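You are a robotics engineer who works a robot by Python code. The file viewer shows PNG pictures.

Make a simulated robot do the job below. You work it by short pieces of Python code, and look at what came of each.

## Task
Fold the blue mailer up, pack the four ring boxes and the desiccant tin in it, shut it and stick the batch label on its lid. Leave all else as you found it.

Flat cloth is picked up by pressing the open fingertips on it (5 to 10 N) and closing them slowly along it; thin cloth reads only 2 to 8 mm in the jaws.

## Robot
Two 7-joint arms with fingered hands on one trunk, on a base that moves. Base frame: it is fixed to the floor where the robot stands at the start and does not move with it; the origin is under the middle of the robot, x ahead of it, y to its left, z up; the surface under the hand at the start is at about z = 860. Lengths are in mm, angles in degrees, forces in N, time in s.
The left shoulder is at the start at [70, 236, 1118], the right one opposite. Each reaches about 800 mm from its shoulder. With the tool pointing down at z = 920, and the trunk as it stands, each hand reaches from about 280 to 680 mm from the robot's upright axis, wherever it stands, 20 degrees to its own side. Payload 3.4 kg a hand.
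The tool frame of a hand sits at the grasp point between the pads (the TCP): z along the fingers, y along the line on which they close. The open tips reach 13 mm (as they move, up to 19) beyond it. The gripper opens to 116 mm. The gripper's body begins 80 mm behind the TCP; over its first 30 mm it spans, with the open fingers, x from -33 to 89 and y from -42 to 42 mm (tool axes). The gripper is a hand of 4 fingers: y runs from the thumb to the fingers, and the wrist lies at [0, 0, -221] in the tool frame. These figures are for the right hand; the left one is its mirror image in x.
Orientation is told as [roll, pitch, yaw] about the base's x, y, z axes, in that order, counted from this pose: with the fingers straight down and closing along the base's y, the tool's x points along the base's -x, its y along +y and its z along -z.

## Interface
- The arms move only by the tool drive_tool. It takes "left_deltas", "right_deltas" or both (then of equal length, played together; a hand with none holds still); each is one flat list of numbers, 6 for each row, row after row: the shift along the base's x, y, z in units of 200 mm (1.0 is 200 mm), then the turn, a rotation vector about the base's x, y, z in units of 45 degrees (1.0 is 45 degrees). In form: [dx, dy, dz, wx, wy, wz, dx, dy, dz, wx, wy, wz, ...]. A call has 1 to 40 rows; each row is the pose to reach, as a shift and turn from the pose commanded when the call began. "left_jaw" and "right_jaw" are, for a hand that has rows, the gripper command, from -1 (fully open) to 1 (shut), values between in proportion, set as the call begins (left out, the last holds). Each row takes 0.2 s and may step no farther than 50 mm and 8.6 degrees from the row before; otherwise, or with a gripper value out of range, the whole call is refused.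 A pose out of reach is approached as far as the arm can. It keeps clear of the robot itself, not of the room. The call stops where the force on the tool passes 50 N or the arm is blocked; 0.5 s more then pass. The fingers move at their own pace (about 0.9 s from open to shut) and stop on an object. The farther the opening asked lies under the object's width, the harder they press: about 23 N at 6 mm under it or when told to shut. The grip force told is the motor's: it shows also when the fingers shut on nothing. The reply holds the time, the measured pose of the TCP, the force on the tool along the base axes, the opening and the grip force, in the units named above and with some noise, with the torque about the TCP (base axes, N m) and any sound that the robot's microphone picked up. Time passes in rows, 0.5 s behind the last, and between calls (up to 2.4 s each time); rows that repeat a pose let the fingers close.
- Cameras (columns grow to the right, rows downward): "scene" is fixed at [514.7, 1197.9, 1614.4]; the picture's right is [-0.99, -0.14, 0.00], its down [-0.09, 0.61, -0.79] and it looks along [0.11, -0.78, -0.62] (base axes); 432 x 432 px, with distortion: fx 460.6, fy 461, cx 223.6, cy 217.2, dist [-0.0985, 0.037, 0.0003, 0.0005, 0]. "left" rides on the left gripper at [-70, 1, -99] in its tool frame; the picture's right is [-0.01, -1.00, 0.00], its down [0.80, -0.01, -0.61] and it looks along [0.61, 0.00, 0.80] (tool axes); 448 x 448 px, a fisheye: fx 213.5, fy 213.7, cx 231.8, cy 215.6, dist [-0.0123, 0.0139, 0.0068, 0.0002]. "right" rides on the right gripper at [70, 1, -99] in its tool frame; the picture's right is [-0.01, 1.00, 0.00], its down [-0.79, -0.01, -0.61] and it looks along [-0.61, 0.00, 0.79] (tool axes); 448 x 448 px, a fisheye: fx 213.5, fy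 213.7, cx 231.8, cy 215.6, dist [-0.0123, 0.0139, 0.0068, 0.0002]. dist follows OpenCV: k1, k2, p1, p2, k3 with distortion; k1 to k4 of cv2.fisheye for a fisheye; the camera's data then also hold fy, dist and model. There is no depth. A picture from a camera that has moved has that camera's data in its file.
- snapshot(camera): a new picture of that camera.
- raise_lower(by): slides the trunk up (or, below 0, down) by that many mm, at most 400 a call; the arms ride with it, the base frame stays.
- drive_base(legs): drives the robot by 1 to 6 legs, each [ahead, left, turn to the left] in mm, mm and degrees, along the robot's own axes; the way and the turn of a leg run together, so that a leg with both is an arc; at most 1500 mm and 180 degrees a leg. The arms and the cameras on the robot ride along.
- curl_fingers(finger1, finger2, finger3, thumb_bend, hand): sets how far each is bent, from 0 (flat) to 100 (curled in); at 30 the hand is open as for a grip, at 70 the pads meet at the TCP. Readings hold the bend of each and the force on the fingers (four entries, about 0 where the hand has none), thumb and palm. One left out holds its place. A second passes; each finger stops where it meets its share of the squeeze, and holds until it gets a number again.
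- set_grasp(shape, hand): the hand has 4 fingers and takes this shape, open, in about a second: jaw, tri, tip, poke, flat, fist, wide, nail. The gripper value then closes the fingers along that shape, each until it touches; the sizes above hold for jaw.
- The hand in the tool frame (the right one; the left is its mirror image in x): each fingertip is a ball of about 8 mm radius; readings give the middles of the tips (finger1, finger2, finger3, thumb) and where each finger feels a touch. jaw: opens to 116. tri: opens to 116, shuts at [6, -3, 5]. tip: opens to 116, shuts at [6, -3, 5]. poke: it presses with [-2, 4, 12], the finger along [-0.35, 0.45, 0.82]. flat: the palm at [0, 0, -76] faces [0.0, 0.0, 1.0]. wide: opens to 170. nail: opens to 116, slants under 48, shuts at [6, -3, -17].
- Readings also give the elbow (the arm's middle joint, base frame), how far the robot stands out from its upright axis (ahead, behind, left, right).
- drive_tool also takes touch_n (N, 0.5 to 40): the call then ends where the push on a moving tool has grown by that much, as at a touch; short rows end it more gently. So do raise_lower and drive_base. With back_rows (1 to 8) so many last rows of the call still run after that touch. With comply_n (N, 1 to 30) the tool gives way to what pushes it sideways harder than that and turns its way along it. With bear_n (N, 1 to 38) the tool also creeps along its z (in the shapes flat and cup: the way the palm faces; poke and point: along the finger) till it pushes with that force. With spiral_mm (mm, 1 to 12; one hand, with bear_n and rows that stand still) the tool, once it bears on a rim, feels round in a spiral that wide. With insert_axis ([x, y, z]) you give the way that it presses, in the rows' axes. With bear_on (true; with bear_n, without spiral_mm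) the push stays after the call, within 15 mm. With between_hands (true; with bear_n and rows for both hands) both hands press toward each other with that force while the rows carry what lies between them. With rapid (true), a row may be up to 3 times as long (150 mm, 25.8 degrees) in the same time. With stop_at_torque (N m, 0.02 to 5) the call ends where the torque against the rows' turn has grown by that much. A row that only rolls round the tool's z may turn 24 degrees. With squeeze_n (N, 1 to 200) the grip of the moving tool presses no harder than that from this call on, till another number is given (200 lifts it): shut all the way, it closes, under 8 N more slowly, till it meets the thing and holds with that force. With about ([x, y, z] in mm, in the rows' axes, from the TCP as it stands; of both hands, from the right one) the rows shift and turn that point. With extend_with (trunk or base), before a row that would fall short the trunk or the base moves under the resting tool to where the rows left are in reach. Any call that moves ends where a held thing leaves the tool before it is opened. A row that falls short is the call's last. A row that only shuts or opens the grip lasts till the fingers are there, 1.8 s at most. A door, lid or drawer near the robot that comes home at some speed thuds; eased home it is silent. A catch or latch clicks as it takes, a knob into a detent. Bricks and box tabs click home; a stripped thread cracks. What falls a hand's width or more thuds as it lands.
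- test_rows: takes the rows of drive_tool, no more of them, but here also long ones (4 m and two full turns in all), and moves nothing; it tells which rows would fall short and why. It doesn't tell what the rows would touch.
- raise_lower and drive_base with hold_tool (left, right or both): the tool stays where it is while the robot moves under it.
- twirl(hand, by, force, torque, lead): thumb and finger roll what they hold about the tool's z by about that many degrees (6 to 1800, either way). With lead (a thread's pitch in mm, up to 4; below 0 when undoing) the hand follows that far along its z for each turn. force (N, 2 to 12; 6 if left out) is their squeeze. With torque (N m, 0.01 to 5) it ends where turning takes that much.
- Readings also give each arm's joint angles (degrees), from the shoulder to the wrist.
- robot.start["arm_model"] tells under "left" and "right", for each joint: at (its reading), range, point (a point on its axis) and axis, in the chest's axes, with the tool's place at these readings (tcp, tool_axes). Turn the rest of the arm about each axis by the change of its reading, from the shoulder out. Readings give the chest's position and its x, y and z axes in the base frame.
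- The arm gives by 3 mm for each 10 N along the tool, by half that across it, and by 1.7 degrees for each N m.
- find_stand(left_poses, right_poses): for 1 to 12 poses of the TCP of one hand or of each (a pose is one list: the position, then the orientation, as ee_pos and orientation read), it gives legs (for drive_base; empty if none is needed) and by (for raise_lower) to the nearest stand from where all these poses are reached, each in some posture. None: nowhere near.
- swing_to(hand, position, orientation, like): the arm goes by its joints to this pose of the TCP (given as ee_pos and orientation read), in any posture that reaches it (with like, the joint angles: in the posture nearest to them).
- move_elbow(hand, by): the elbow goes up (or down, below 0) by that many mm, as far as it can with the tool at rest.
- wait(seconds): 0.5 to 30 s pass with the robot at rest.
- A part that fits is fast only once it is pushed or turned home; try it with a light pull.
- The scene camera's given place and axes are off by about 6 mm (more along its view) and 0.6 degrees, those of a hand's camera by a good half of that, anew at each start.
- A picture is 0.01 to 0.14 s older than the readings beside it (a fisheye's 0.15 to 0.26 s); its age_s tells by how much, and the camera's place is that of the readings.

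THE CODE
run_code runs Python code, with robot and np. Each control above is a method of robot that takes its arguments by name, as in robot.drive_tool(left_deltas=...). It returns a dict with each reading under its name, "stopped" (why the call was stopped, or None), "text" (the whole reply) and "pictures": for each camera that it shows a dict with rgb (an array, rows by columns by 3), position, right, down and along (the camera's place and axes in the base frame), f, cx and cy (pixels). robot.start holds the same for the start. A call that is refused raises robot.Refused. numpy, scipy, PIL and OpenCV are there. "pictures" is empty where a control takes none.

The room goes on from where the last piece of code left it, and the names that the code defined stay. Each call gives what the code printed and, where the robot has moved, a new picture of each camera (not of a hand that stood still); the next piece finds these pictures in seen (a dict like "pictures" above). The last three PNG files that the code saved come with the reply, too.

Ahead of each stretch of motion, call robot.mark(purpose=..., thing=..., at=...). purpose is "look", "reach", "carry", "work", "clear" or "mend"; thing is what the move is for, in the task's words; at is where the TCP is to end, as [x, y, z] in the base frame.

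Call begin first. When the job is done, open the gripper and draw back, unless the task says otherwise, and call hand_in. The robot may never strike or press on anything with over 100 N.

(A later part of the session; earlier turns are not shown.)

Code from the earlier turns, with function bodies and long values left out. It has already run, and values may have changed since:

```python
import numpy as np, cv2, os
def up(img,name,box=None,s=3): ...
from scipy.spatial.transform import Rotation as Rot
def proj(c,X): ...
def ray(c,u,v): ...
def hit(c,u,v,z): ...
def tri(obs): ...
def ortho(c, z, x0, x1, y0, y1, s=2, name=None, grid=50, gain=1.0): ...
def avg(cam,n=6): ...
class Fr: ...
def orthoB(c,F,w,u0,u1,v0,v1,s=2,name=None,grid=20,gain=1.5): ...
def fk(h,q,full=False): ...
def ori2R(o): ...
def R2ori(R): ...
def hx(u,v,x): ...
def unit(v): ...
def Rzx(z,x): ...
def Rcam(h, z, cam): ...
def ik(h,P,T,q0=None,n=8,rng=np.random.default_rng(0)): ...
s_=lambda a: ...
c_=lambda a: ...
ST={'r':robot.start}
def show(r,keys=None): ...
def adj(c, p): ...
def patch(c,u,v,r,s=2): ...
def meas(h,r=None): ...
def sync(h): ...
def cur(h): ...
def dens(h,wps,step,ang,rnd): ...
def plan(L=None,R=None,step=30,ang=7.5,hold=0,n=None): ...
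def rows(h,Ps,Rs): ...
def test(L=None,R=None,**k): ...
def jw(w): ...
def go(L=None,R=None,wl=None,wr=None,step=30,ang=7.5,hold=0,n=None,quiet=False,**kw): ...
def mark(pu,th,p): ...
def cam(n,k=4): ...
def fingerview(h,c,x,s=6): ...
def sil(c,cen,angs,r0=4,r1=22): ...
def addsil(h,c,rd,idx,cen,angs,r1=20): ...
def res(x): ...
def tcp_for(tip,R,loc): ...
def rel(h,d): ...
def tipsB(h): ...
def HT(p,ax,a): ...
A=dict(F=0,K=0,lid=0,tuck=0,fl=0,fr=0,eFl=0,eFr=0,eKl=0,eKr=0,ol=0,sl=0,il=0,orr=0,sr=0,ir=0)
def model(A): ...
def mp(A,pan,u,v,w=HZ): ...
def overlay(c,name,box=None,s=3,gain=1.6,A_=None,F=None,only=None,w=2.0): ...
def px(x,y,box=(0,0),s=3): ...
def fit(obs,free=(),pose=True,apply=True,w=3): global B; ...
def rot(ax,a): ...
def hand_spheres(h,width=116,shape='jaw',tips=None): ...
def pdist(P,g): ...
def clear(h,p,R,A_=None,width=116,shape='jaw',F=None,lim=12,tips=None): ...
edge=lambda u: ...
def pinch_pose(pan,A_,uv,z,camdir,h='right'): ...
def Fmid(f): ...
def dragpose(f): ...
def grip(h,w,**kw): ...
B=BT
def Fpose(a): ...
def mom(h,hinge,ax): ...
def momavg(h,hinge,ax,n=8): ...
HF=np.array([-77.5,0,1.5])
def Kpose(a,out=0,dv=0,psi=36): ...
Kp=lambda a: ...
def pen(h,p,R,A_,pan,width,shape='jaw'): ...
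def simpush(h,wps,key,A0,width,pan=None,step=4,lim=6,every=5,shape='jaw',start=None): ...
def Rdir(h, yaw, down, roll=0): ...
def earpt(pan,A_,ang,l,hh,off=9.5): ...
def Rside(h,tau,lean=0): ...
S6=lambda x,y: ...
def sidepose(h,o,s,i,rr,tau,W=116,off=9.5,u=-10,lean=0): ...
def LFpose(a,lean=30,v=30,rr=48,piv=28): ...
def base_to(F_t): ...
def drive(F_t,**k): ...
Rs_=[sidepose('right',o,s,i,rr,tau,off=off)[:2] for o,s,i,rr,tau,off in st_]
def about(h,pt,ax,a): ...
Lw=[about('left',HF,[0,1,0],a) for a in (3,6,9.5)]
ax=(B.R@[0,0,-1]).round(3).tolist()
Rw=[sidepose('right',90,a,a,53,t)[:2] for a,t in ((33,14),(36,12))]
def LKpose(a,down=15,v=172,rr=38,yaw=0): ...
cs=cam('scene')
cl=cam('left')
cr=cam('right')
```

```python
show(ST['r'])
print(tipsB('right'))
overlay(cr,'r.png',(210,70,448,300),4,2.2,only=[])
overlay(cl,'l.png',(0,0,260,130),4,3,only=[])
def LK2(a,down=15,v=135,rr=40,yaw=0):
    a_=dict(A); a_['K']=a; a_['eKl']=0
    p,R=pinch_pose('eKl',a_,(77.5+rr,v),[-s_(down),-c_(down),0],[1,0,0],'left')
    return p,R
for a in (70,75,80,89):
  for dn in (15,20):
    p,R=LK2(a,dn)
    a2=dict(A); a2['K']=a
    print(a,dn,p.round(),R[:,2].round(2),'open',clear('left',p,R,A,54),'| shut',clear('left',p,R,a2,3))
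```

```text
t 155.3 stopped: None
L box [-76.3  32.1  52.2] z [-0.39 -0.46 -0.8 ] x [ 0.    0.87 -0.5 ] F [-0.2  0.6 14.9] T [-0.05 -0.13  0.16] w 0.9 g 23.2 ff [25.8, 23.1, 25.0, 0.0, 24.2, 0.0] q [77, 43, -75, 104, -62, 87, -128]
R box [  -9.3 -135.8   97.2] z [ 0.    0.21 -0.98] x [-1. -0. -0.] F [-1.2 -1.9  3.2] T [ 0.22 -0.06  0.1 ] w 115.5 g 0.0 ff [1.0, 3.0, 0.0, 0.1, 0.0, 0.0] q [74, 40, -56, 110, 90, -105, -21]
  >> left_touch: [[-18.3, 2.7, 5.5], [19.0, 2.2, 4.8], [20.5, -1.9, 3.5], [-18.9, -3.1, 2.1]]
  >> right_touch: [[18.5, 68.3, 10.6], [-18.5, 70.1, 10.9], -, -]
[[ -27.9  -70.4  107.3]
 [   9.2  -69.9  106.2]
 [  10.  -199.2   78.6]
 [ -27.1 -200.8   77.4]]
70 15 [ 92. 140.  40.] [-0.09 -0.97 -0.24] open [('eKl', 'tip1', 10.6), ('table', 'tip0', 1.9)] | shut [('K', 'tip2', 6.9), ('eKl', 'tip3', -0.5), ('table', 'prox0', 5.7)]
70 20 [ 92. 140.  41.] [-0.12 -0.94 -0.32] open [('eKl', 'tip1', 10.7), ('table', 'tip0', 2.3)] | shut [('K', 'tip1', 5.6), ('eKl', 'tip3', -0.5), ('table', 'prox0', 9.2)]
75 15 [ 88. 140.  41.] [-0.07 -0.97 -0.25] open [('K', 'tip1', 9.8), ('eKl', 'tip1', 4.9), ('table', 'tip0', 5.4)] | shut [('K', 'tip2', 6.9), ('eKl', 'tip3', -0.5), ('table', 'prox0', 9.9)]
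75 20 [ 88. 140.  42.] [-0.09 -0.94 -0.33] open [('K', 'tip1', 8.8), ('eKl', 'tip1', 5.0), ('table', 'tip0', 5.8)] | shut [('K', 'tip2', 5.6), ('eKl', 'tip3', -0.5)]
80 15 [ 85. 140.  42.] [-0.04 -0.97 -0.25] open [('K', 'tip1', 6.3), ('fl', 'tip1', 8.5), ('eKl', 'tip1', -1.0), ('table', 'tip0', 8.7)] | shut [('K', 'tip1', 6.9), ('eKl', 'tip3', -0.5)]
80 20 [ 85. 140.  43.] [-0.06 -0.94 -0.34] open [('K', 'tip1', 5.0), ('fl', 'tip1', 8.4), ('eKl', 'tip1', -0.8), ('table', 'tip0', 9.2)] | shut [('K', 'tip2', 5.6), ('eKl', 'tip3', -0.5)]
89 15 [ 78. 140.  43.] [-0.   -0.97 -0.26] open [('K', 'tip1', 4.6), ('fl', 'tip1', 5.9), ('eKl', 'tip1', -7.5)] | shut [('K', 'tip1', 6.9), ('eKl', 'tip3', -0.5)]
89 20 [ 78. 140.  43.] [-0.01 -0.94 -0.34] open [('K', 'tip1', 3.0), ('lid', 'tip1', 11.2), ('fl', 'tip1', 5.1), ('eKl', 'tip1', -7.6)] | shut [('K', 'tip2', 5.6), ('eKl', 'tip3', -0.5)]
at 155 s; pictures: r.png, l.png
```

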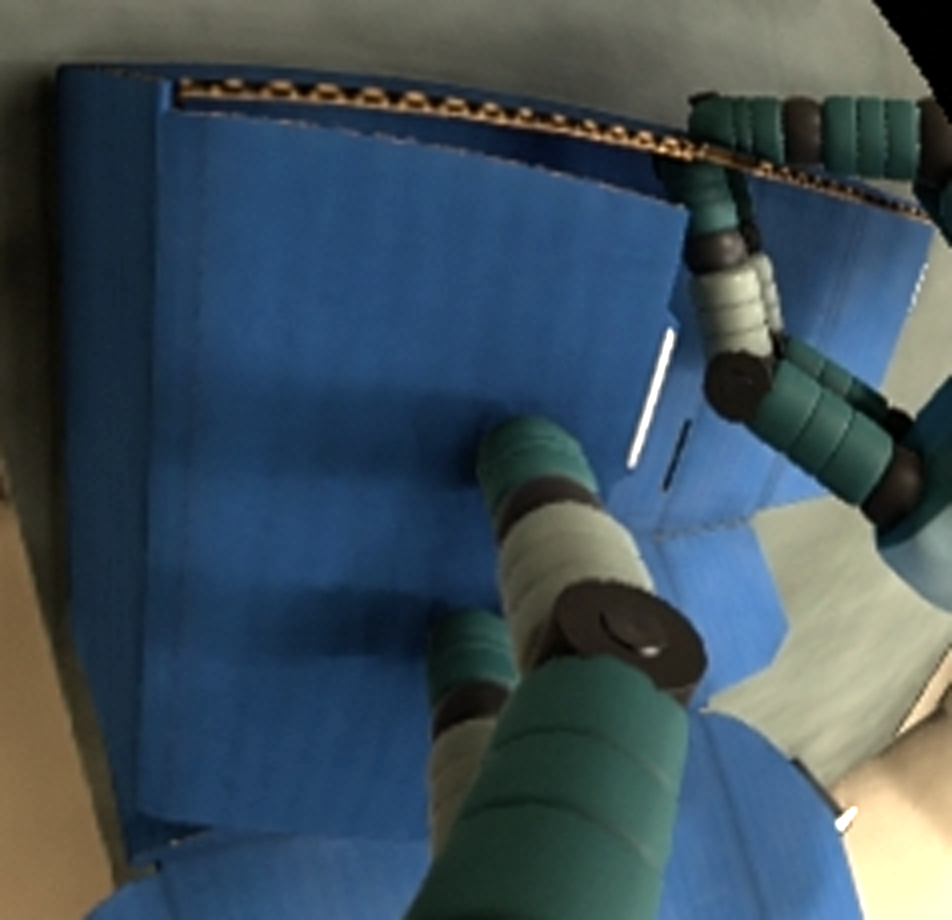

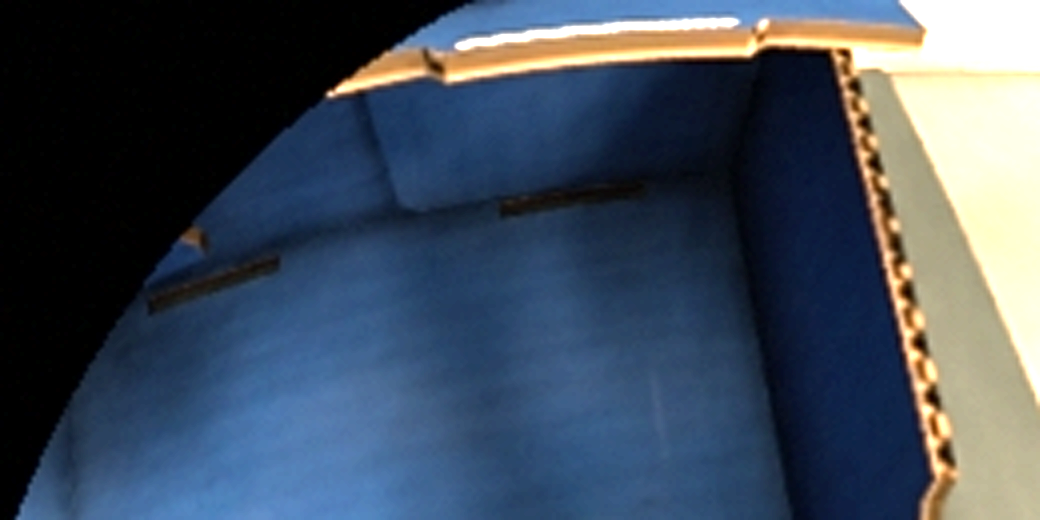

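```python
b1=(210,70)
obs=[(cr,'orr',(-78,-194,0),px(163,82,b1,4)),(cr,'ir',(-72,-272,0),px(687,208,b1,4)),(cr,'ir',(74.5,-200.5,0),px(135,812,b1,4)),(cr,'ir',(-74.5,-200.5,0),px(172,112,b1,4)),(cr,'orr',(-78,-120.5,0),px(58,67,b1,4)),
(cl,'ir',(-72,-272,0),px(922,28,(0,0),4)),(cl,'ir',(-72,-272,3),px(922,45,(0,0),4))]
fit(obs,('orr','sr','ir'),pose=False,apply=False)
fit(obs,('orr','sr','ir'),pose=True,apply=False)
print(hit(cl,*px(205,245,(0,0),4),860+44) , B.b(hit(cl,*px(205,245,(0,0),4),860+44)))
p0,R0=cur('left'); print(p0,R0.round(2))
pK,RK=LK2(75,18,135,41)
wp=[(p0+[-2,8,20],R0),(p0+[8,45,52],None),(np.array([0,175,105]),None),(pK+[-3,85,28],RK),(pK,RK)]
pl=plan(L=wp)
Ps,Rs=pl['left']
a2=dict(A);a2['F']=72
for p,R in zip(Ps,Rs):
    pb,Rb=B.b(p),B.R.T@R
    print(pb.round(),Rb[:,2].round(2),clear('left',pb,Rb,a2,54),[c for c in clear('left',pb,Rb,A,54) if c[0] in('F','eFl')])
test(L=wp+[LK2(89,18,135,41)])
```

```text
fit [0. 0. 0.] {'orr': np.float64(92.7), 'sr': np.float64(-24.3), 'ir': np.float64(91.8)} res [ 0.2  3.1 -8.6 -0.9  2.3  3.2 -0.6  2.8 -1.6  0.9  3.2 -0.8  1.4  1.1]
fit [ 2.1 -0.8 -1.6] {'orr': np.float64(91.5), 'sr': np.float64(-16.1), 'ir': np.float64(84.7)} res [ 0.1  1.  -7.9  0.3 -1.3  3.3  0.6  0.7 -0.  -0.5  2.4 -0.8  0.4  1.1]
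[ 312.79839226 -261.6861582   904.        ] [ 25.32865073 -89.3650664   44.        ]
[-76.89076443  31.32029607  48.67830484] [[ 0.01  0.92 -0.39]
 [ 0.87 -0.2  -0.46]
 [-0.5  -0.34 -0.8 ]]
[-77.  45.  73.] [-0.39 -0.46 -0.8 ] [('F', 'tip3', 2.0)] []
[-72.  66.  92.] [-0.39 -0.46 -0.8 ] [('F', 'tip3', 12.0)] []
[-60.  89. 101.] [-0.39 -0.46 -0.8 ] [] []
[-44. 113. 102.] [-0.39 -0.46 -0.8 ] [] []
[-27. 136. 103.] [-0.39 -0.46 -0.8 ] [] []
[-10. 160. 104.] [-0.39 -0.46 -0.8 ] [] []
[  5. 178. 103.] [-0.38 -0.5  -0.78] [] []
[ 19. 186.  98.] [-0.34 -0.6  -0.72] [] []
[ 32. 194.  92.] [-0.3  -0.7  -0.65] [] []
[ 46. 202.  87.] [-0.25 -0.78 -0.57] [] []
[ 60. 210.  81.] [-0.2  -0.85 -0.48] [] []
[ 73. 218.  76.] [-0.14 -0.91 -0.39] [] []
[ 86. 222.  70.] [-0.08 -0.95 -0.3 ] [] []
[ 87. 195.  61.] [-0.08 -0.95 -0.3 ] [('eKl', 'tip0', 6.8)] []
[ 88. 167.  52.] [-0.08 -0.95 -0.3 ] [('eKl', 'tip1', 1.2)] []
[ 89. 140.  43.] [-0.08 -0.95 -0.3 ] [('K', 'tip1', 9.0), ('fl', 'tip1', 11.6), ('eKl', 'tip1', 4.6), ('table', 'tip0', 6.6)] []
TEST 18 every row is in reach
left fingertips at the last pose, as now bent (base frame): [[442.0, -73.0, 918.0], [445.0, -60.0, 882.0], [432.0, -57.0, 882.0], [430.0, -69.0, 918.0]]
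at 155 s; pictures: scene
```

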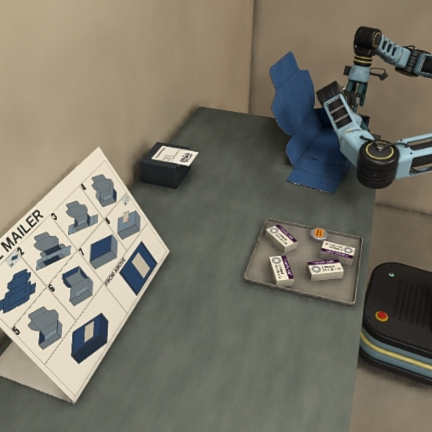

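```python
mark('reach','mailer back wall',pK)
r=grip('left',54); show(r); sync('left')
p0,R0=cur('left')
wp=[(p0+[0,8,22],R0),(p0+[10,48,52],None),(np.array([5,180,100]),None),(pK+[0,85,28],RK)]
r=go(L=wp)
cs=cam('scene');cl=cam('left');cr=cam('right')
A['F']=74
overlay(cs,'s.png',(200,40,380,200),5)
overlay(cl,'l.png',None,2);overlay(cr,'r.png',None,2)
```

```text
t 157.0 stopped: None
L box [-76.9  32.7  45.9] z [-0.73  0.07 -0.68] x [ 0.6  -0.41 -0.69] F [-0.2  0.9 -0.2] T [-0.04 -0.04 -0.01] w 54.0 g 0.1 ff [0.0, 0.0, 0.0, 0.1, 0.0, 0.0] q [77, 43, -75, 104, -63, 87, -128]
R box [  -7.7 -135.    96.1] z [-0.39 -0.28 -0.88] x [ 0.01  0.95 -0.31] F [ 0.5 -0.2  1.9] T [ 0.19  0.01 -0.05] w 115.5 g 0.0 ff [1.1, 1.1, 0.0, 0.0, 0.0, 0.1] q [74, 40, -56, 110, 90, -105, -21]
  >> right_touch: [[19.8, 68.0, 11.2], [-19.3, 67.9, 11.1], -, -]
  off left 1.0 101.8
t 162.8 stopped: None
L box [ 89.1 225.1  71.3] z [-0.61 -0.63 -0.48] x [ 0.79 -0.48 -0.37] F [-0.  -1.2  0.5] T [ 0.02  0.02 -0.02] w 54.0 g 0.0 ff [0.0, 0.0, 0.1, 0.0, 0.0, 0.0] q [85, 61, -80, 82, -60, 76, -49]
R box [  -7.9 -134.5   96. ] z [-0.73  0.21 -0.65] x [ 0.6  -0.25 -0.76] F [-0.  -1.2  2.5] T [0.1  0.   0.01] w 115.5 g 0.1 ff [1.1, 0.9, 0.0, 0.0, 0.0, 0.0] q [74, 39, -56, 110, 90, -105, -21]
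  >> right_touch: [[18.4, 67.1, 11.3], [-19.1, 66.9, 11.1], -, -]
at 163 s; pictures: scene, left, s.png, l.png, r.png
```

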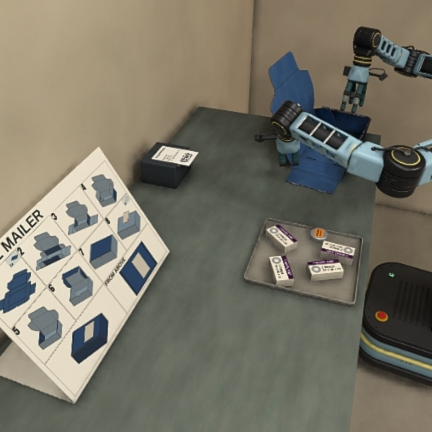

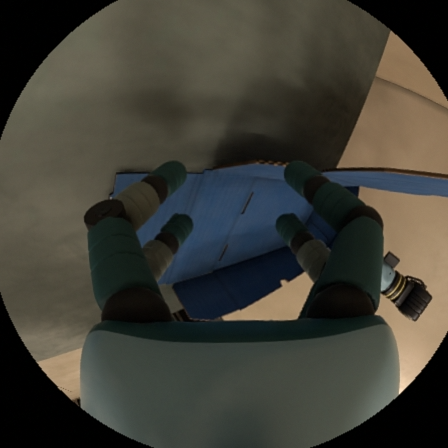

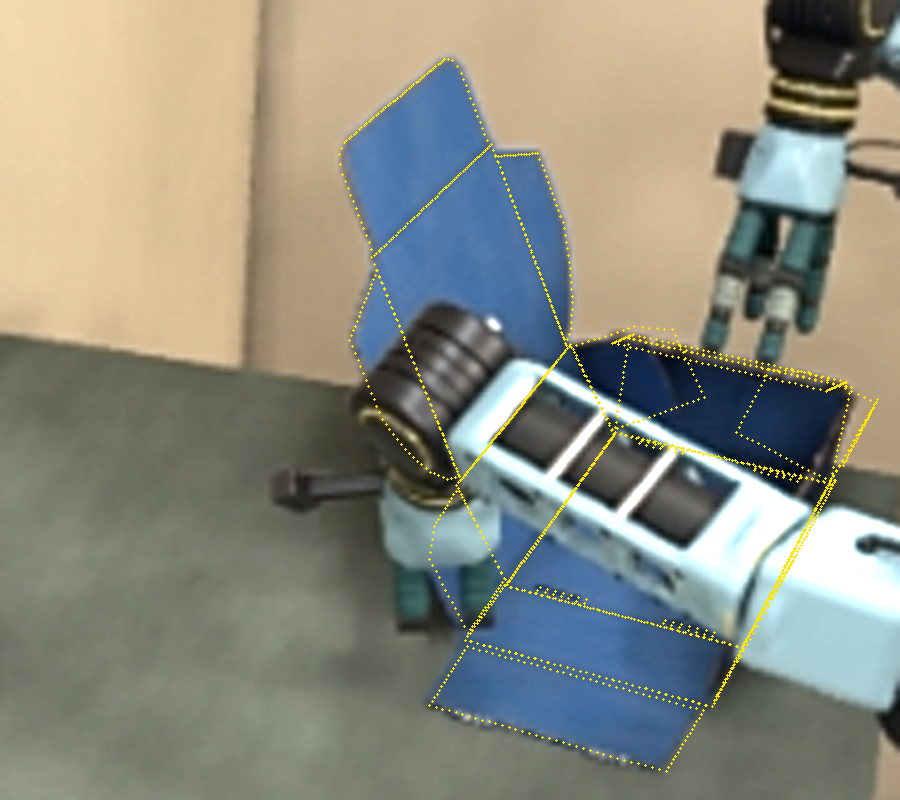

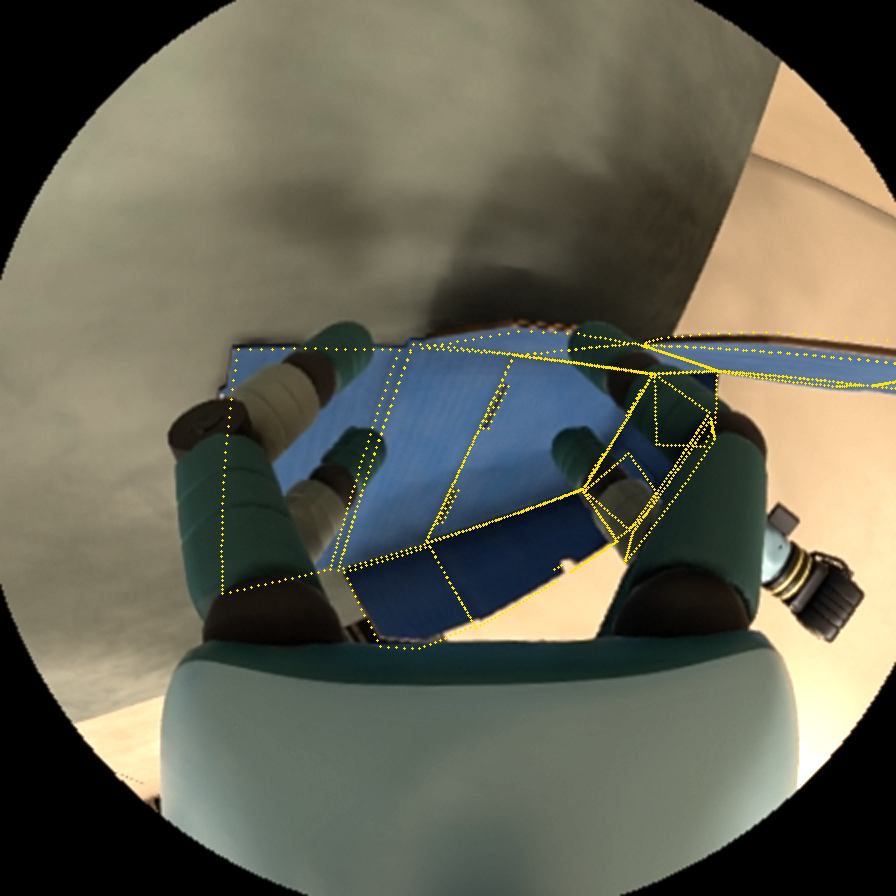

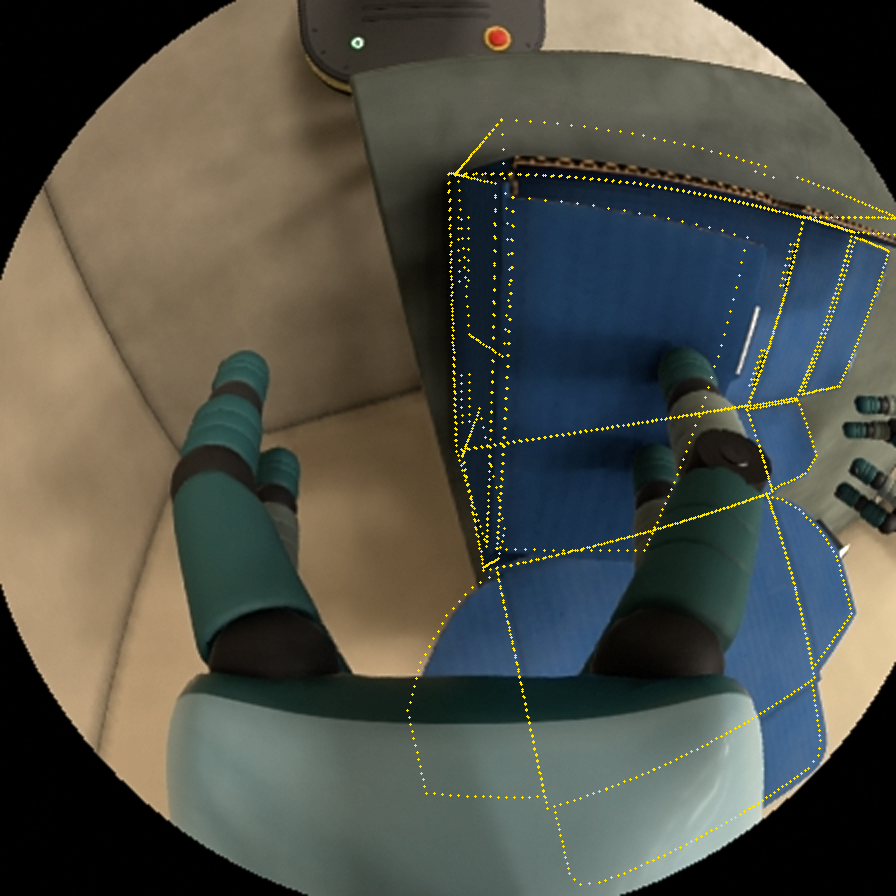

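```python
R0=np.diag([-1.,1,-1])
import types,builtins
used=set()
def names(co):
    s=set(co.co_names)
    for c in co.co_consts:
        if isinstance(c,types.CodeType): s|=names(c)
    return s
G_=globals()
for k,v in list(G_.items()):
    if isinstance(v,types.FunctionType) and v.__globals__ is G_: used|=names(v.__code__)
print(sorted(n for n in used if n in G_ and not isinstance(G_[n],(types.FunctionType,types.ModuleType,type))))
show(ST['r']); sync('left'); print(cur('left'),cur('right'))
cl=cam('left');cr=cam('right')
fit([(cr,'F',(-150.5,-117.5,1.5),px(513,161,(0,0),2)),(cr,'F',(-150.5,-11,1.5),px(745,188,(0,0),2))],('F',),pose=False)
pl_,Rl_=cur('left'); print(clear('left',pl_,Rl_,A,54,lim=40))
```

```text
['A', 'AM', 'B', 'BT', 'B_start', 'CAL', 'CMD', 'HZ', 'OBS', 'R', 'R0', 'RLv', 'SIL', 'ST', 'T', 'TAB', 'a', 'ct', 'feats', 'o', 'pl', 'robot', 'sild', 'tb', 'tips', 'views', 'x']
t 162.8 stopped: None
L box [ 89.1 225.1  71.3] z [ 0.13 -0.6  -0.79] x [-0.92 -0.37  0.13] F [-0.  -1.2  0.5] T [ 0.02  0.02 -0.02] w 54.0 g 0.0 ff [0.0, 0.0, 0.1, 0.0, 0.0, 0.0] q [85, 61, -80, 82, -60, 76, -49]
R box [  -7.9 -134.5   96. ] z [-0.    0.21 -0.98] x [-1. -0.  0.] F [-0.  -1.2  2.5] T [0.1  0.   0.01] w 115.5 g 0.1 ff [1.1, 0.9, 0.0, 0.0, 0.0, 0.0] q [74, 39, -56, 110, 90, -105, -21]
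  >> right_touch: [[18.4, 67.1, 11.3], [-19.1, 66.9, 11.1], -, -]
(array([ 89.06805051, 225.08123213,  71.3       ]), array([[-0.91778995, -0.37397418,  0.13343506],
       [-0.37439264,  0.70312017, -0.60452641],
       [ 0.13225639, -0.60478537, -0.78532981]])) (array([  -9.74835329, -134.98234195,   96.64870707]), array([[-9.99999993e-01, -1.09132851e-04, -4.73650414e-05],
       [-1.16573805e-04,  9.78340017e-01,  2.07004341e-01],
       [ 2.37481416e-05,  2.07004345e-01, -9.78340023e-01]]))
fit [0. 0. 0.] {'F': np.float64(83.9)} res [-4.7 -0.8  9.9  4.3]
[('eKl', 'tip2', 32.7), ('il', 'tip0', 37.7), ('table', 'tip1', 35.7)]
at 163 s; pictures: none, as the robot has not moved
```

```python
def ori2R(o): return Rot.from_euler('xyz',o,degrees=True).as_matrix()@np.diag([-1.,1,-1])
def chk(h,wp,A_=None,width=54,lim=12,shape='jaw',**k):
    Ps,Rs=plan(**{('L' if h=='left' else 'R'):wp},**k)[h]
    for i,(p_,R_) in enumerate(zip(Ps,Rs)):
        pb,Rb=B.b(p_),B.R.T@R_; c_l=clear(h,pb,Rb,A_ or A,width,shape,lim=lim)
        if c_l: print(i,pb.round(),Rb[:,2].round(2),c_l)
    print('rows',len(Ps))
wp=[(pK+[0,72,24],RK),(pK,RK)]
chk('left',wp); test(L=wp)
```

```text
14 [ 89. 194.  61.] [-0.08 -0.95 -0.3 ] [('eKl', 'tip0', 8.1)]
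15 [ 89. 167.  52.] [-0.08 -0.95 -0.3 ] [('eKl', 'tip1', 2.1)]
16 [ 89. 140.  43.] [-0.08 -0.95 -0.3 ] [('K', 'tip1', 9.0), ('fl', 'tip1', 11.6), ('eKl', 'tip1', 4.6), ('table', 'tip0', 6.6)]
rows 17
TEST 17 every row is in reach
left fingertips at the last pose, as now bent (base frame): [[480.0, -88.0, 909.0], [474.0, -74.0, 874.0], [411.0, -53.0, 892.0], [416.0, -66.0, 927.0]]
at 163 s; pictures: scene
```

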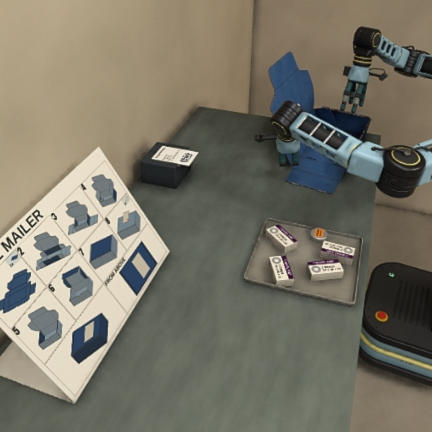

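```python
mark('mend','mailer back wall',pK)
wp=[(pK+[4,72,18],RK),(pK+[2,0,0],RK)]
r=go(L=wp,ang=8.2)
cs=cam('scene');cl=cam('left')
overlay(cs,'s.png',(200,40,380,200),5)
overlay(cl,'l.png',None,2)
```

```text
t 166.4 stopped: None
L box [ 89.9 139.3  42.8] z [-0.08 -0.95 -0.3 ] x [-0.25  0.31 -0.92] F [-0.1 -0.4  0.4] T [-0.01  0.03  0.  ] w 54.0 g 0.1 ff [0.0, 0.1, 0.1, 0.0, 0.0, 0.0] q [60, 43, -60, 59, -40, 85, -166]
R box [  -7.9 -134.7   96. ] z [-0.    0.21 -0.98] x [-1. -0.  0.] F [-1.3 -0.   1.7] T [ 0.1  -0.05 -0.05] w 115.4 g 0.1 ff [0.8, 1.2, 0.0, 0.1, 0.1, 0.0] q [74, 40, -56, 110, 90, -105, -21]
  >> right_touch: [[19.4, 67.3, 12.0], [-19.1, 67.7, 11.1], -, -]
at 166 s; pictures: scene, left, s.png, l.png
```

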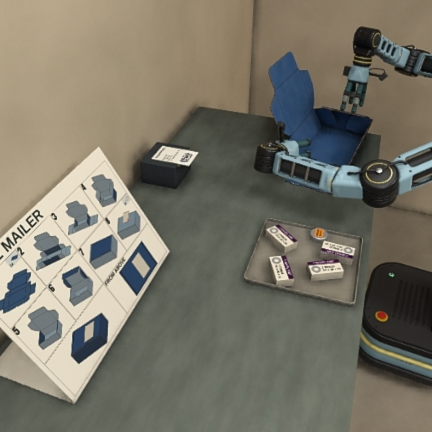

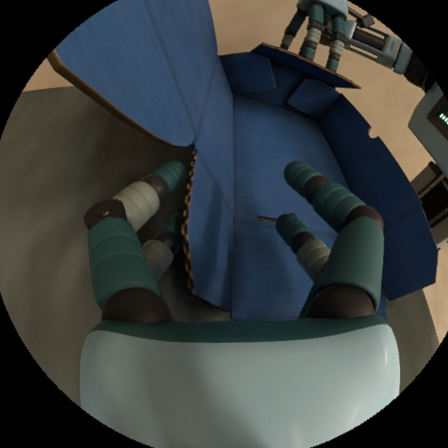

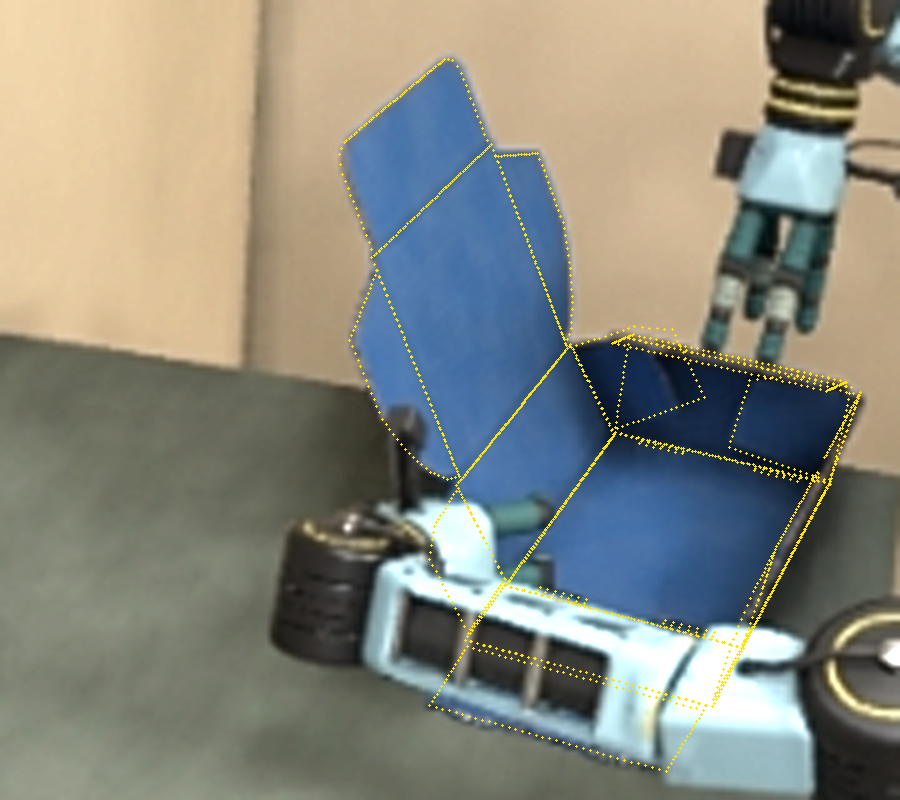

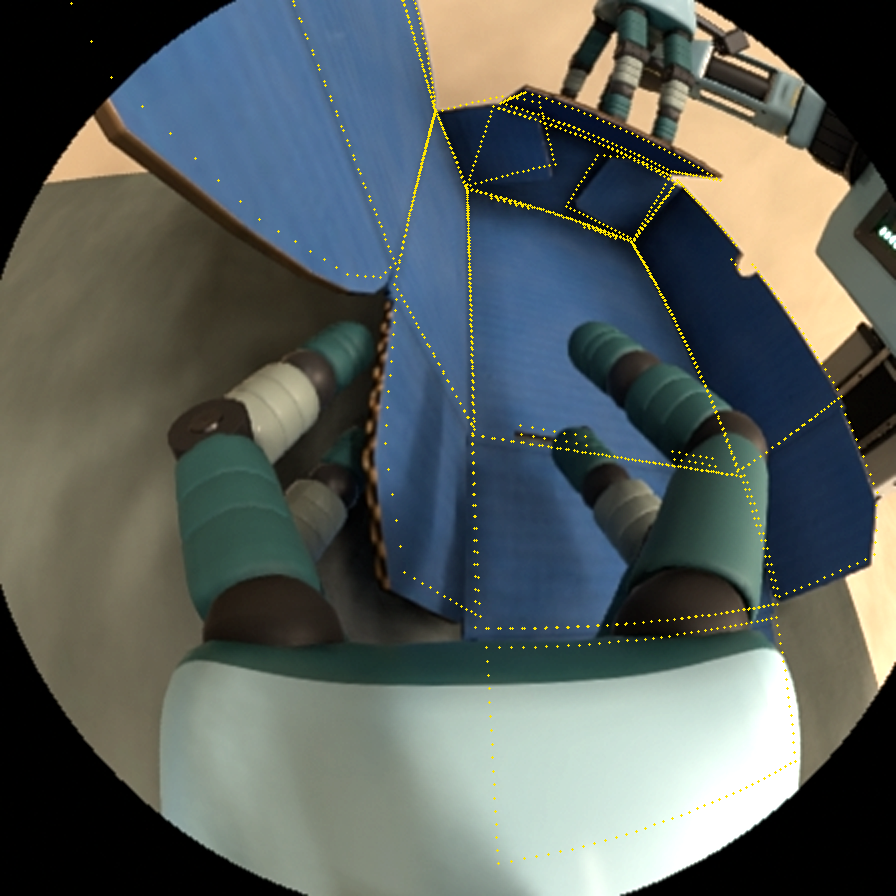

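```python
mark('work','mailer back wall',LK2(90,18,135,41)[0])
r=grip('left',0); show(r)
wp=[LK2(a_,18,135,41) for a_ in (80,85,90)]
wp=[(p_+[1,0,-1],R_) for p_,R_ in wp]
r=go(L=wp,ang=5)
A['K']=90
cs=cam('scene');cl=cam('left');cr=cam('right')
overlay(cs,'s.png',(200,40,380,200),5)
overlay(cl,'l.png',None,2);overlay(cr,'r.png',None,2)
```

```text
t 170.0 stopped: None
L box [ 89.6 138.8  42.9] z [-0.08 -0.95 -0.3 ] x [-0.25  0.31 -0.92] F [-0.2 -0.4  2.4] T [ 0.05  0.16 -0.04] w 3.8 g 22.9 ff [15.5, 19.4, 23.0, 0.0, 13.5, 0.0] q [60, 43, -60, 59, -40, 85, -166]
R box [  -8.  -134.8   96.1] z [-0.    0.21 -0.98] x [-1. -0.  0.] F [ 1.  -0.6  0.7] T [ 0.14 -0.04 -0.04] w 115.6 g 0.1 ff [0.8, 1.3, 0.0, 0.0, 0.0, 0.1] q [74, 40, -56, 110, 90, -104, -21]
  >> left_touch: [[-18.2, 9.6, 2.1], [18.3, 6.1, 3.5], [19.2, 2.6, 4.4], [-18.1, 7.7, 1.0]]
  >> right_touch: [[19.5, 68.3, 11.8], [-19.0, 66.2, 12.2], -, -]
t 171.5 stopped: None
L box [ 79.1 137.8  45. ] z [ 0.   -0.95 -0.31] x [-0.01  0.31 -0.95] F [-0.5 -0.9  3.2] T [0.08 0.14 0.03] w 3.8 g 22.7 ff [15.8, 19.7, 23.7, 0.0, 12.9, 0.0] q [48, 45, -41, 71, -51, 82, -172]
R box [  -8.1 -134.9   96.1] z [-0.    0.21 -0.98] x [-1. -0.  0.] F [-0.1 -0.1  1.2] T [ 0.1  -0.02 -0.03] w 115.4 g 0.0 ff [0.5, 1.6, 0.1, 0.0, 0.1, 0.0] q [74, 40, -56, 110, 90, -105, -21]
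  >> left_touch: [[-18.8, 9.4, 1.8], [18.1, 6.0, 2.8], [19.5, 3.5, 4.3], [-17.8, 7.5, 1.2]]
  >> right_touch: [[18.8, 67.8, 11.5], [-17.7, 67.8, 11.0], -, -]
at 171 s; pictures: scene, left, s.png, l.png, r.png
```

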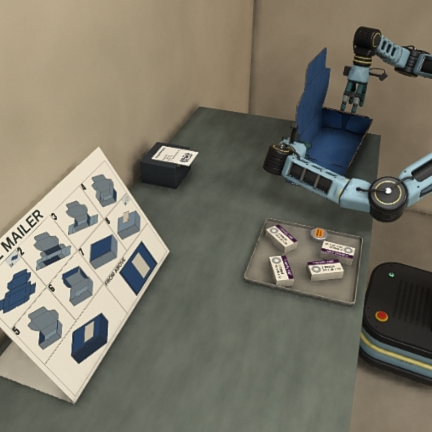

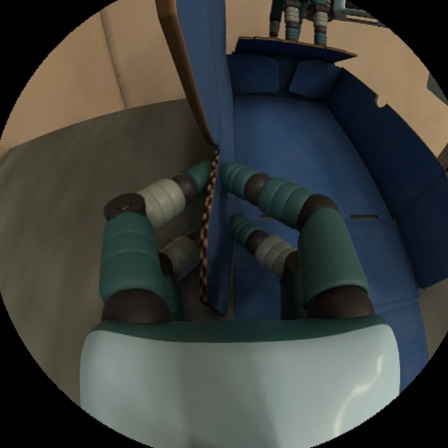

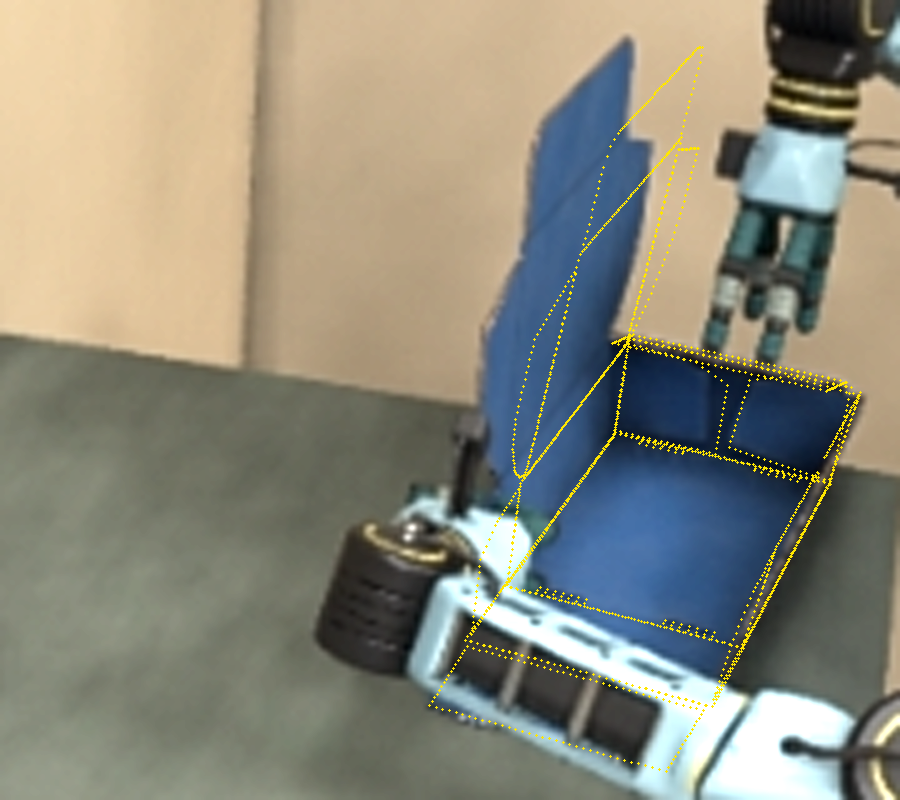

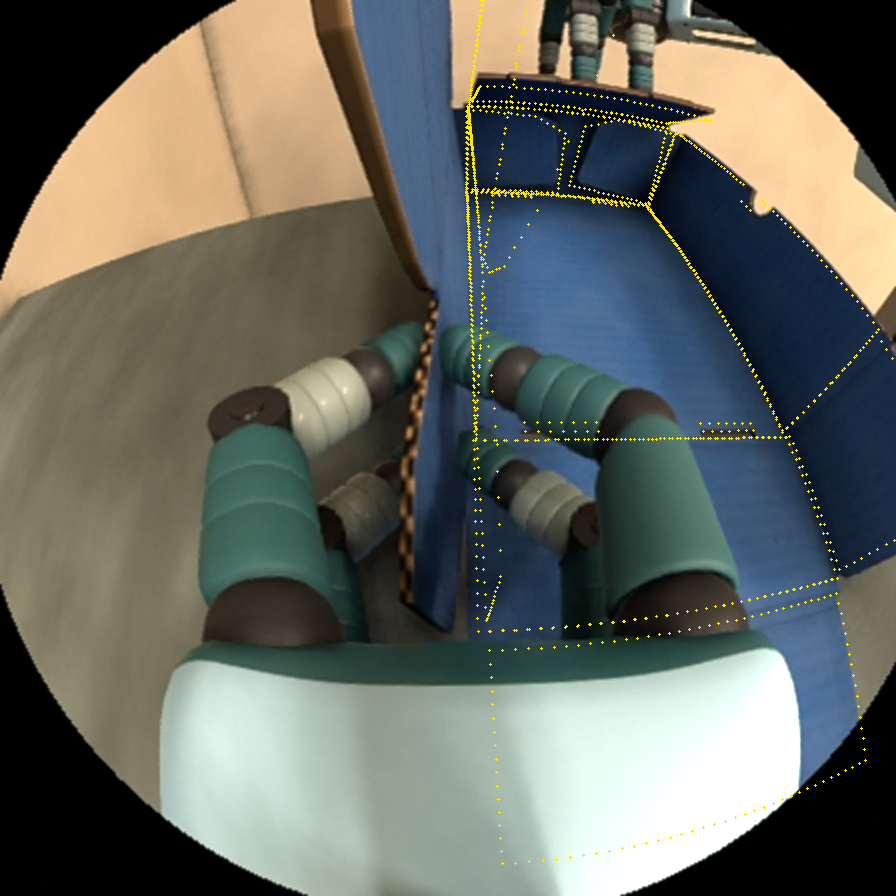

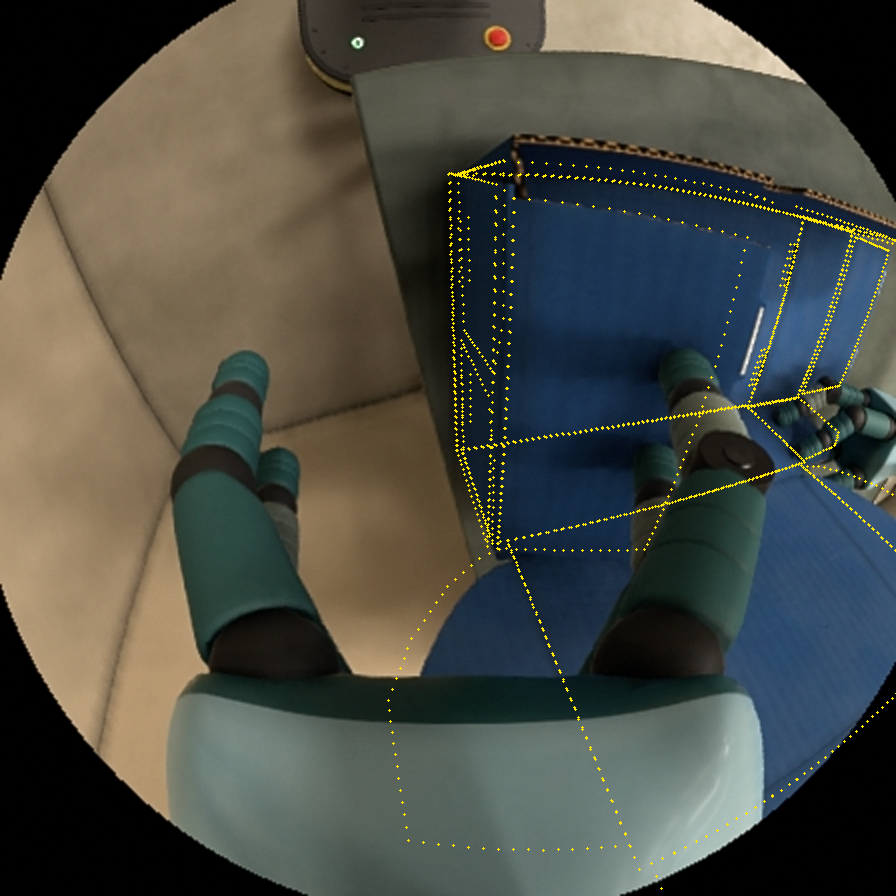

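```python
obs=[(cs,'tuck',(368,-98,1.5),px(630,38,(200,40),5)),(cs,'fr',(274,-174,1.5),px(651,143,(200,40),5)),(cl,'K',(150.5,117.5,1.5),px(434,292,(0,0),2)),(cl,'K',(150.5,-117.5,3),px(453,107,(0,0),2)),(cl,'eKl',(134,191,1.5),px(408,600,(0,0),2)),(cl,'eKl',(81,191,1.5),px(448,628,(0,0),2)),
(cr,'F',(-150.5,-117.5,1.5),px(516,138,(0,0),2)),(cl,'F',(-150.5,-117.5,3),px(680,137,(0,0),2)),(cl,'F',(-77.5,-117.5,3),px(650,205,(0,0),2)),(cl,'eFl',(-81,191,3),px(845,577,(0,0),2))]
fit(obs,('K','lid','F','eKl'),pose=True,apply=False)
for a_ in (96,100):
    p_,R_=LK2(a_,18,135,41); test(L=[(p_+[1,0,-1],R_)])
```

```text
fit [1.2 3.9 0.1] {'K': np.float64(81.2), 'lid': np.float64(6.1), 'F': np.float64(77.5), 'eKl': np.float64(-5.8)} res [ 0.  -0.6  0.1 -0.2  1.   0.2 -0.4  1.2 -0.7 -1.7  2.1  2.5 -0.1  0.2
  1.7 -0.5 -1.8  1.8 -2.5  0.7]
TEST 1 every row is in reach
left fingertips at the last pose, as now bent (base frame): [[443.0, -72.0, 921.0], [447.0, -62.0, 884.0], [435.0, -58.0, 883.0], [432.0, -66.0, 920.0]]
TEST 2 every row is in reach
left fingertips at the last pose, as now bent (base frame): [[439.0, -71.0, 921.0], [445.0, -62.0, 885.0], [433.0, -57.0, 882.0], [428.0, -65.0, 920.0]]
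at 171 s; pictures: scene
```

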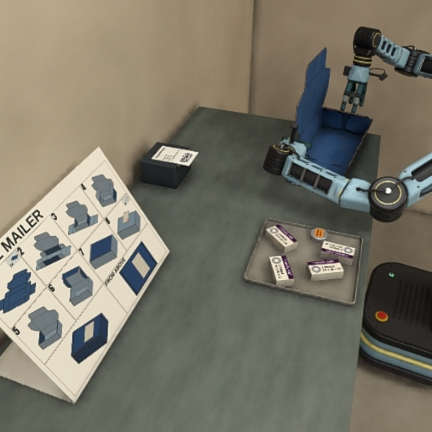

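```python
def rollpose(h,phi,tau,W=48,u=-9,vO=130.,hv=114.5,hw=77.):
    sg=-1 if h=='right' else 1
    # work in inward coordinate x (distance from the middle line negative): mirror for left
    vI=-vO+(16+W)*c_(tau)
    d=np.array([s_(phi),c_(phi)]); nrm=np.array([-c_(phi),s_(phi)])
    q=np.array([-hv,hw])+9.5*nrm; rr_=(vI-q[0])/d[0]; I_=q+rr_*d
    t=I_-np.array([c_(tau),s_(tau)])*(8+W/2)-5*np.array([s_(tau),-c_(tau)])
    return np.array([u,-sg*t[0],t[1]]),Rside(h,tau),rr_
seq=[(80,33),(95,24),(110,14),(125,5),(135,0)]
wps=[rollpose('right',*s_q) for s_q in seq]
for w_ in wps: print(w_[0].round(1),round(w_[2]))
A.update(K=89,F=77.5,eKl=-5)
test(R=[w_[:2] for w_ in wps])
mark('work','mailer right inner wall',wps[-1][0])
p_,R_=LK2(98.5,18,135,41)
r=go(L=[(p_+[1,0,-1],R_)],R=[wps[0][:2]],wr=48,n=3)
cs=cam('scene');cl=cam('left');cr=cam('right')
A.update(sr=36,ir=44)
overlay(cl,'l.png',None,2);overlay(cr,'r.png',None,2)
```

```text
[  -9.  -105.9   80.1] 40
[  -9.  -102.8   74.3] 42
[  -9.  -100.2   67.3] 46
[ -9.  -98.6  57. ] 52
[ -9.  -98.   46.9] 59
TEST 8 every row is in reach
right fingertips at the last pose, as now bent (base frame): [[282.0, -190.0, 902.0], [318.0, -202.0, 901.0], [275.0, -327.0, 901.0], [238.0, -315.0, 901.0]]
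t 172.8 stopped: None
L box [ 71.5 138.4  43.1] z [ 0.05 -0.95 -0.31] x [ 0.14  0.31 -0.94] F [ 1.9 -2.3  4.9] T [0.03 0.18 0.04] w 3.8 g 22.9 ff [17.0, 19.9, 22.8, 0.0, 11.7, 0.0] q [34, 32, -12, 77, -74, 91, -172]
R box [  -9.7 -106.7   81.4] z [ 0.    0.55 -0.84] x [-1.  0.  0.] F [0.4 0.4 4.7] T [ 0.13  0.   -0.06] w 46.2 g 20.7 ff [2.6, 2.0, 0.0, 0.1, 0.0, 0.0] q [60, 46, -48, 114, 94, -85, -27]
  >> left_touch: [[-19.3, 9.8, 2.2], [18.1, 5.7, 2.3], [18.8, 2.9, 3.4], [-18.4, 6.8, 1.3]]
  >> right_touch: [[18.9, 33.6, 12.5], [-18.0, 32.8, 12.9], -, -]
at 174 s; pictures: scene, right, left, l.png, r.png
```

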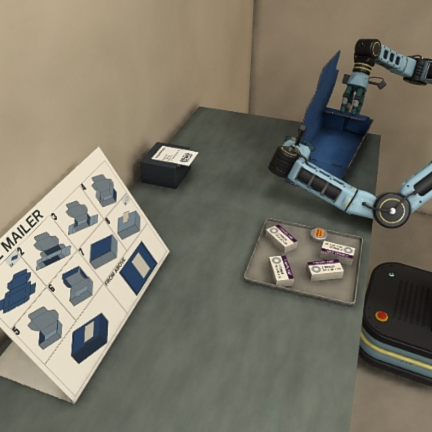

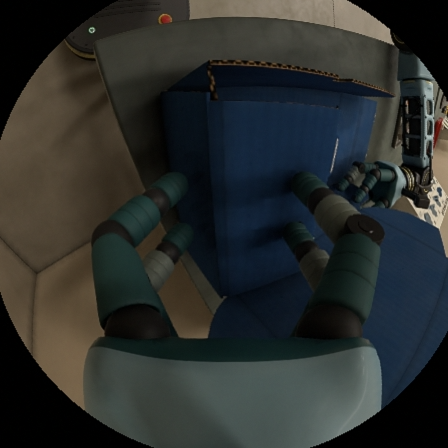

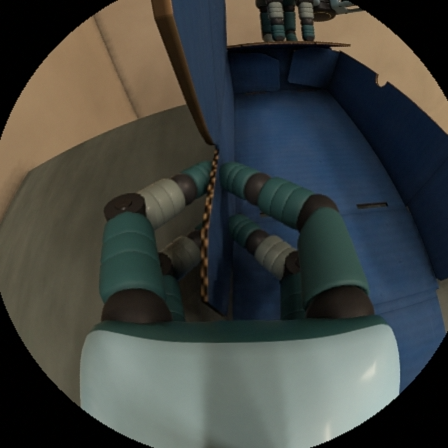

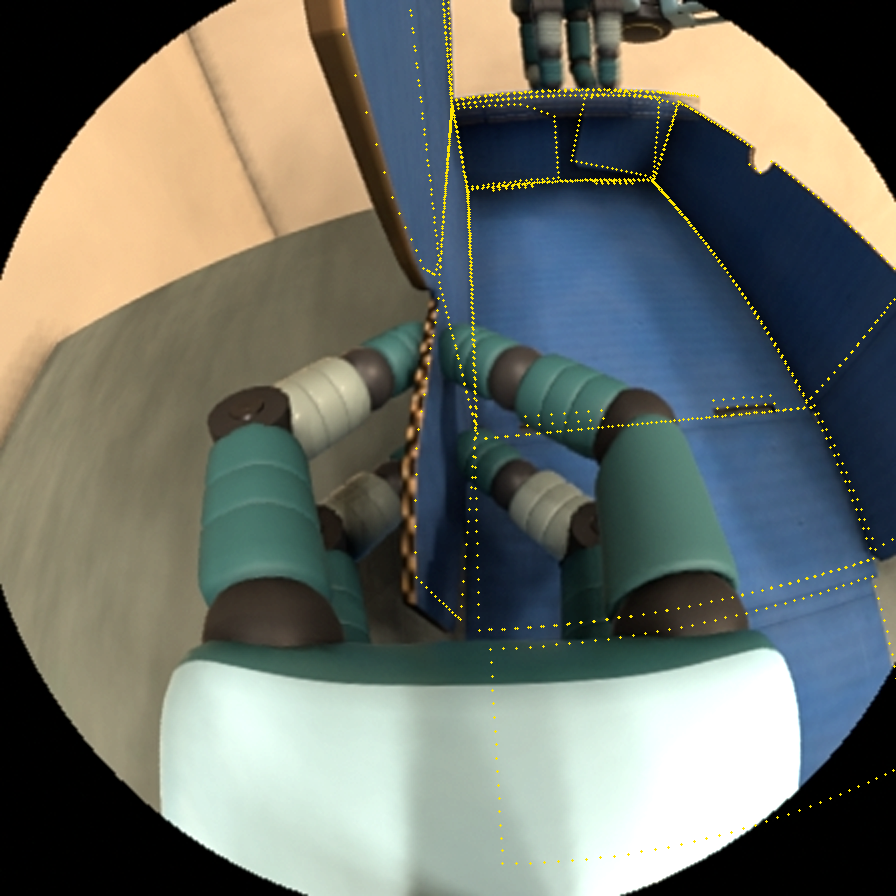

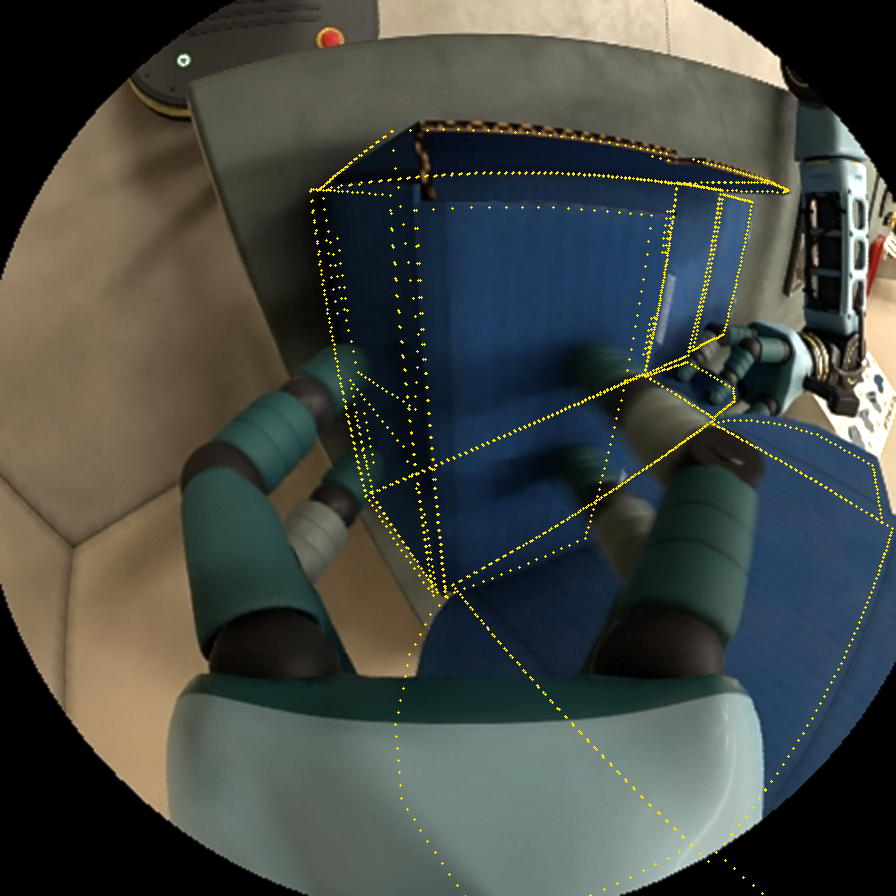

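```python
cs=cam('scene');cl=cam('left');cr=cam('right')
overlay(cr,'r.png',(120,30,400,310),3,2.2); overlay(cl,'l.png',(210,10,400,130),5,2.5,only=[]); overlay(cs,'s.png',(280,60,400,180),7)
r=robot.snapshot(camera='right'); print(r.keys()); print(r['text'][:1500])
```

```text
dict_keys(['stopped', 'text', 'taken', 'pictures'])
taken
at 175 s; pictures: r.png, l.png, s.png
```

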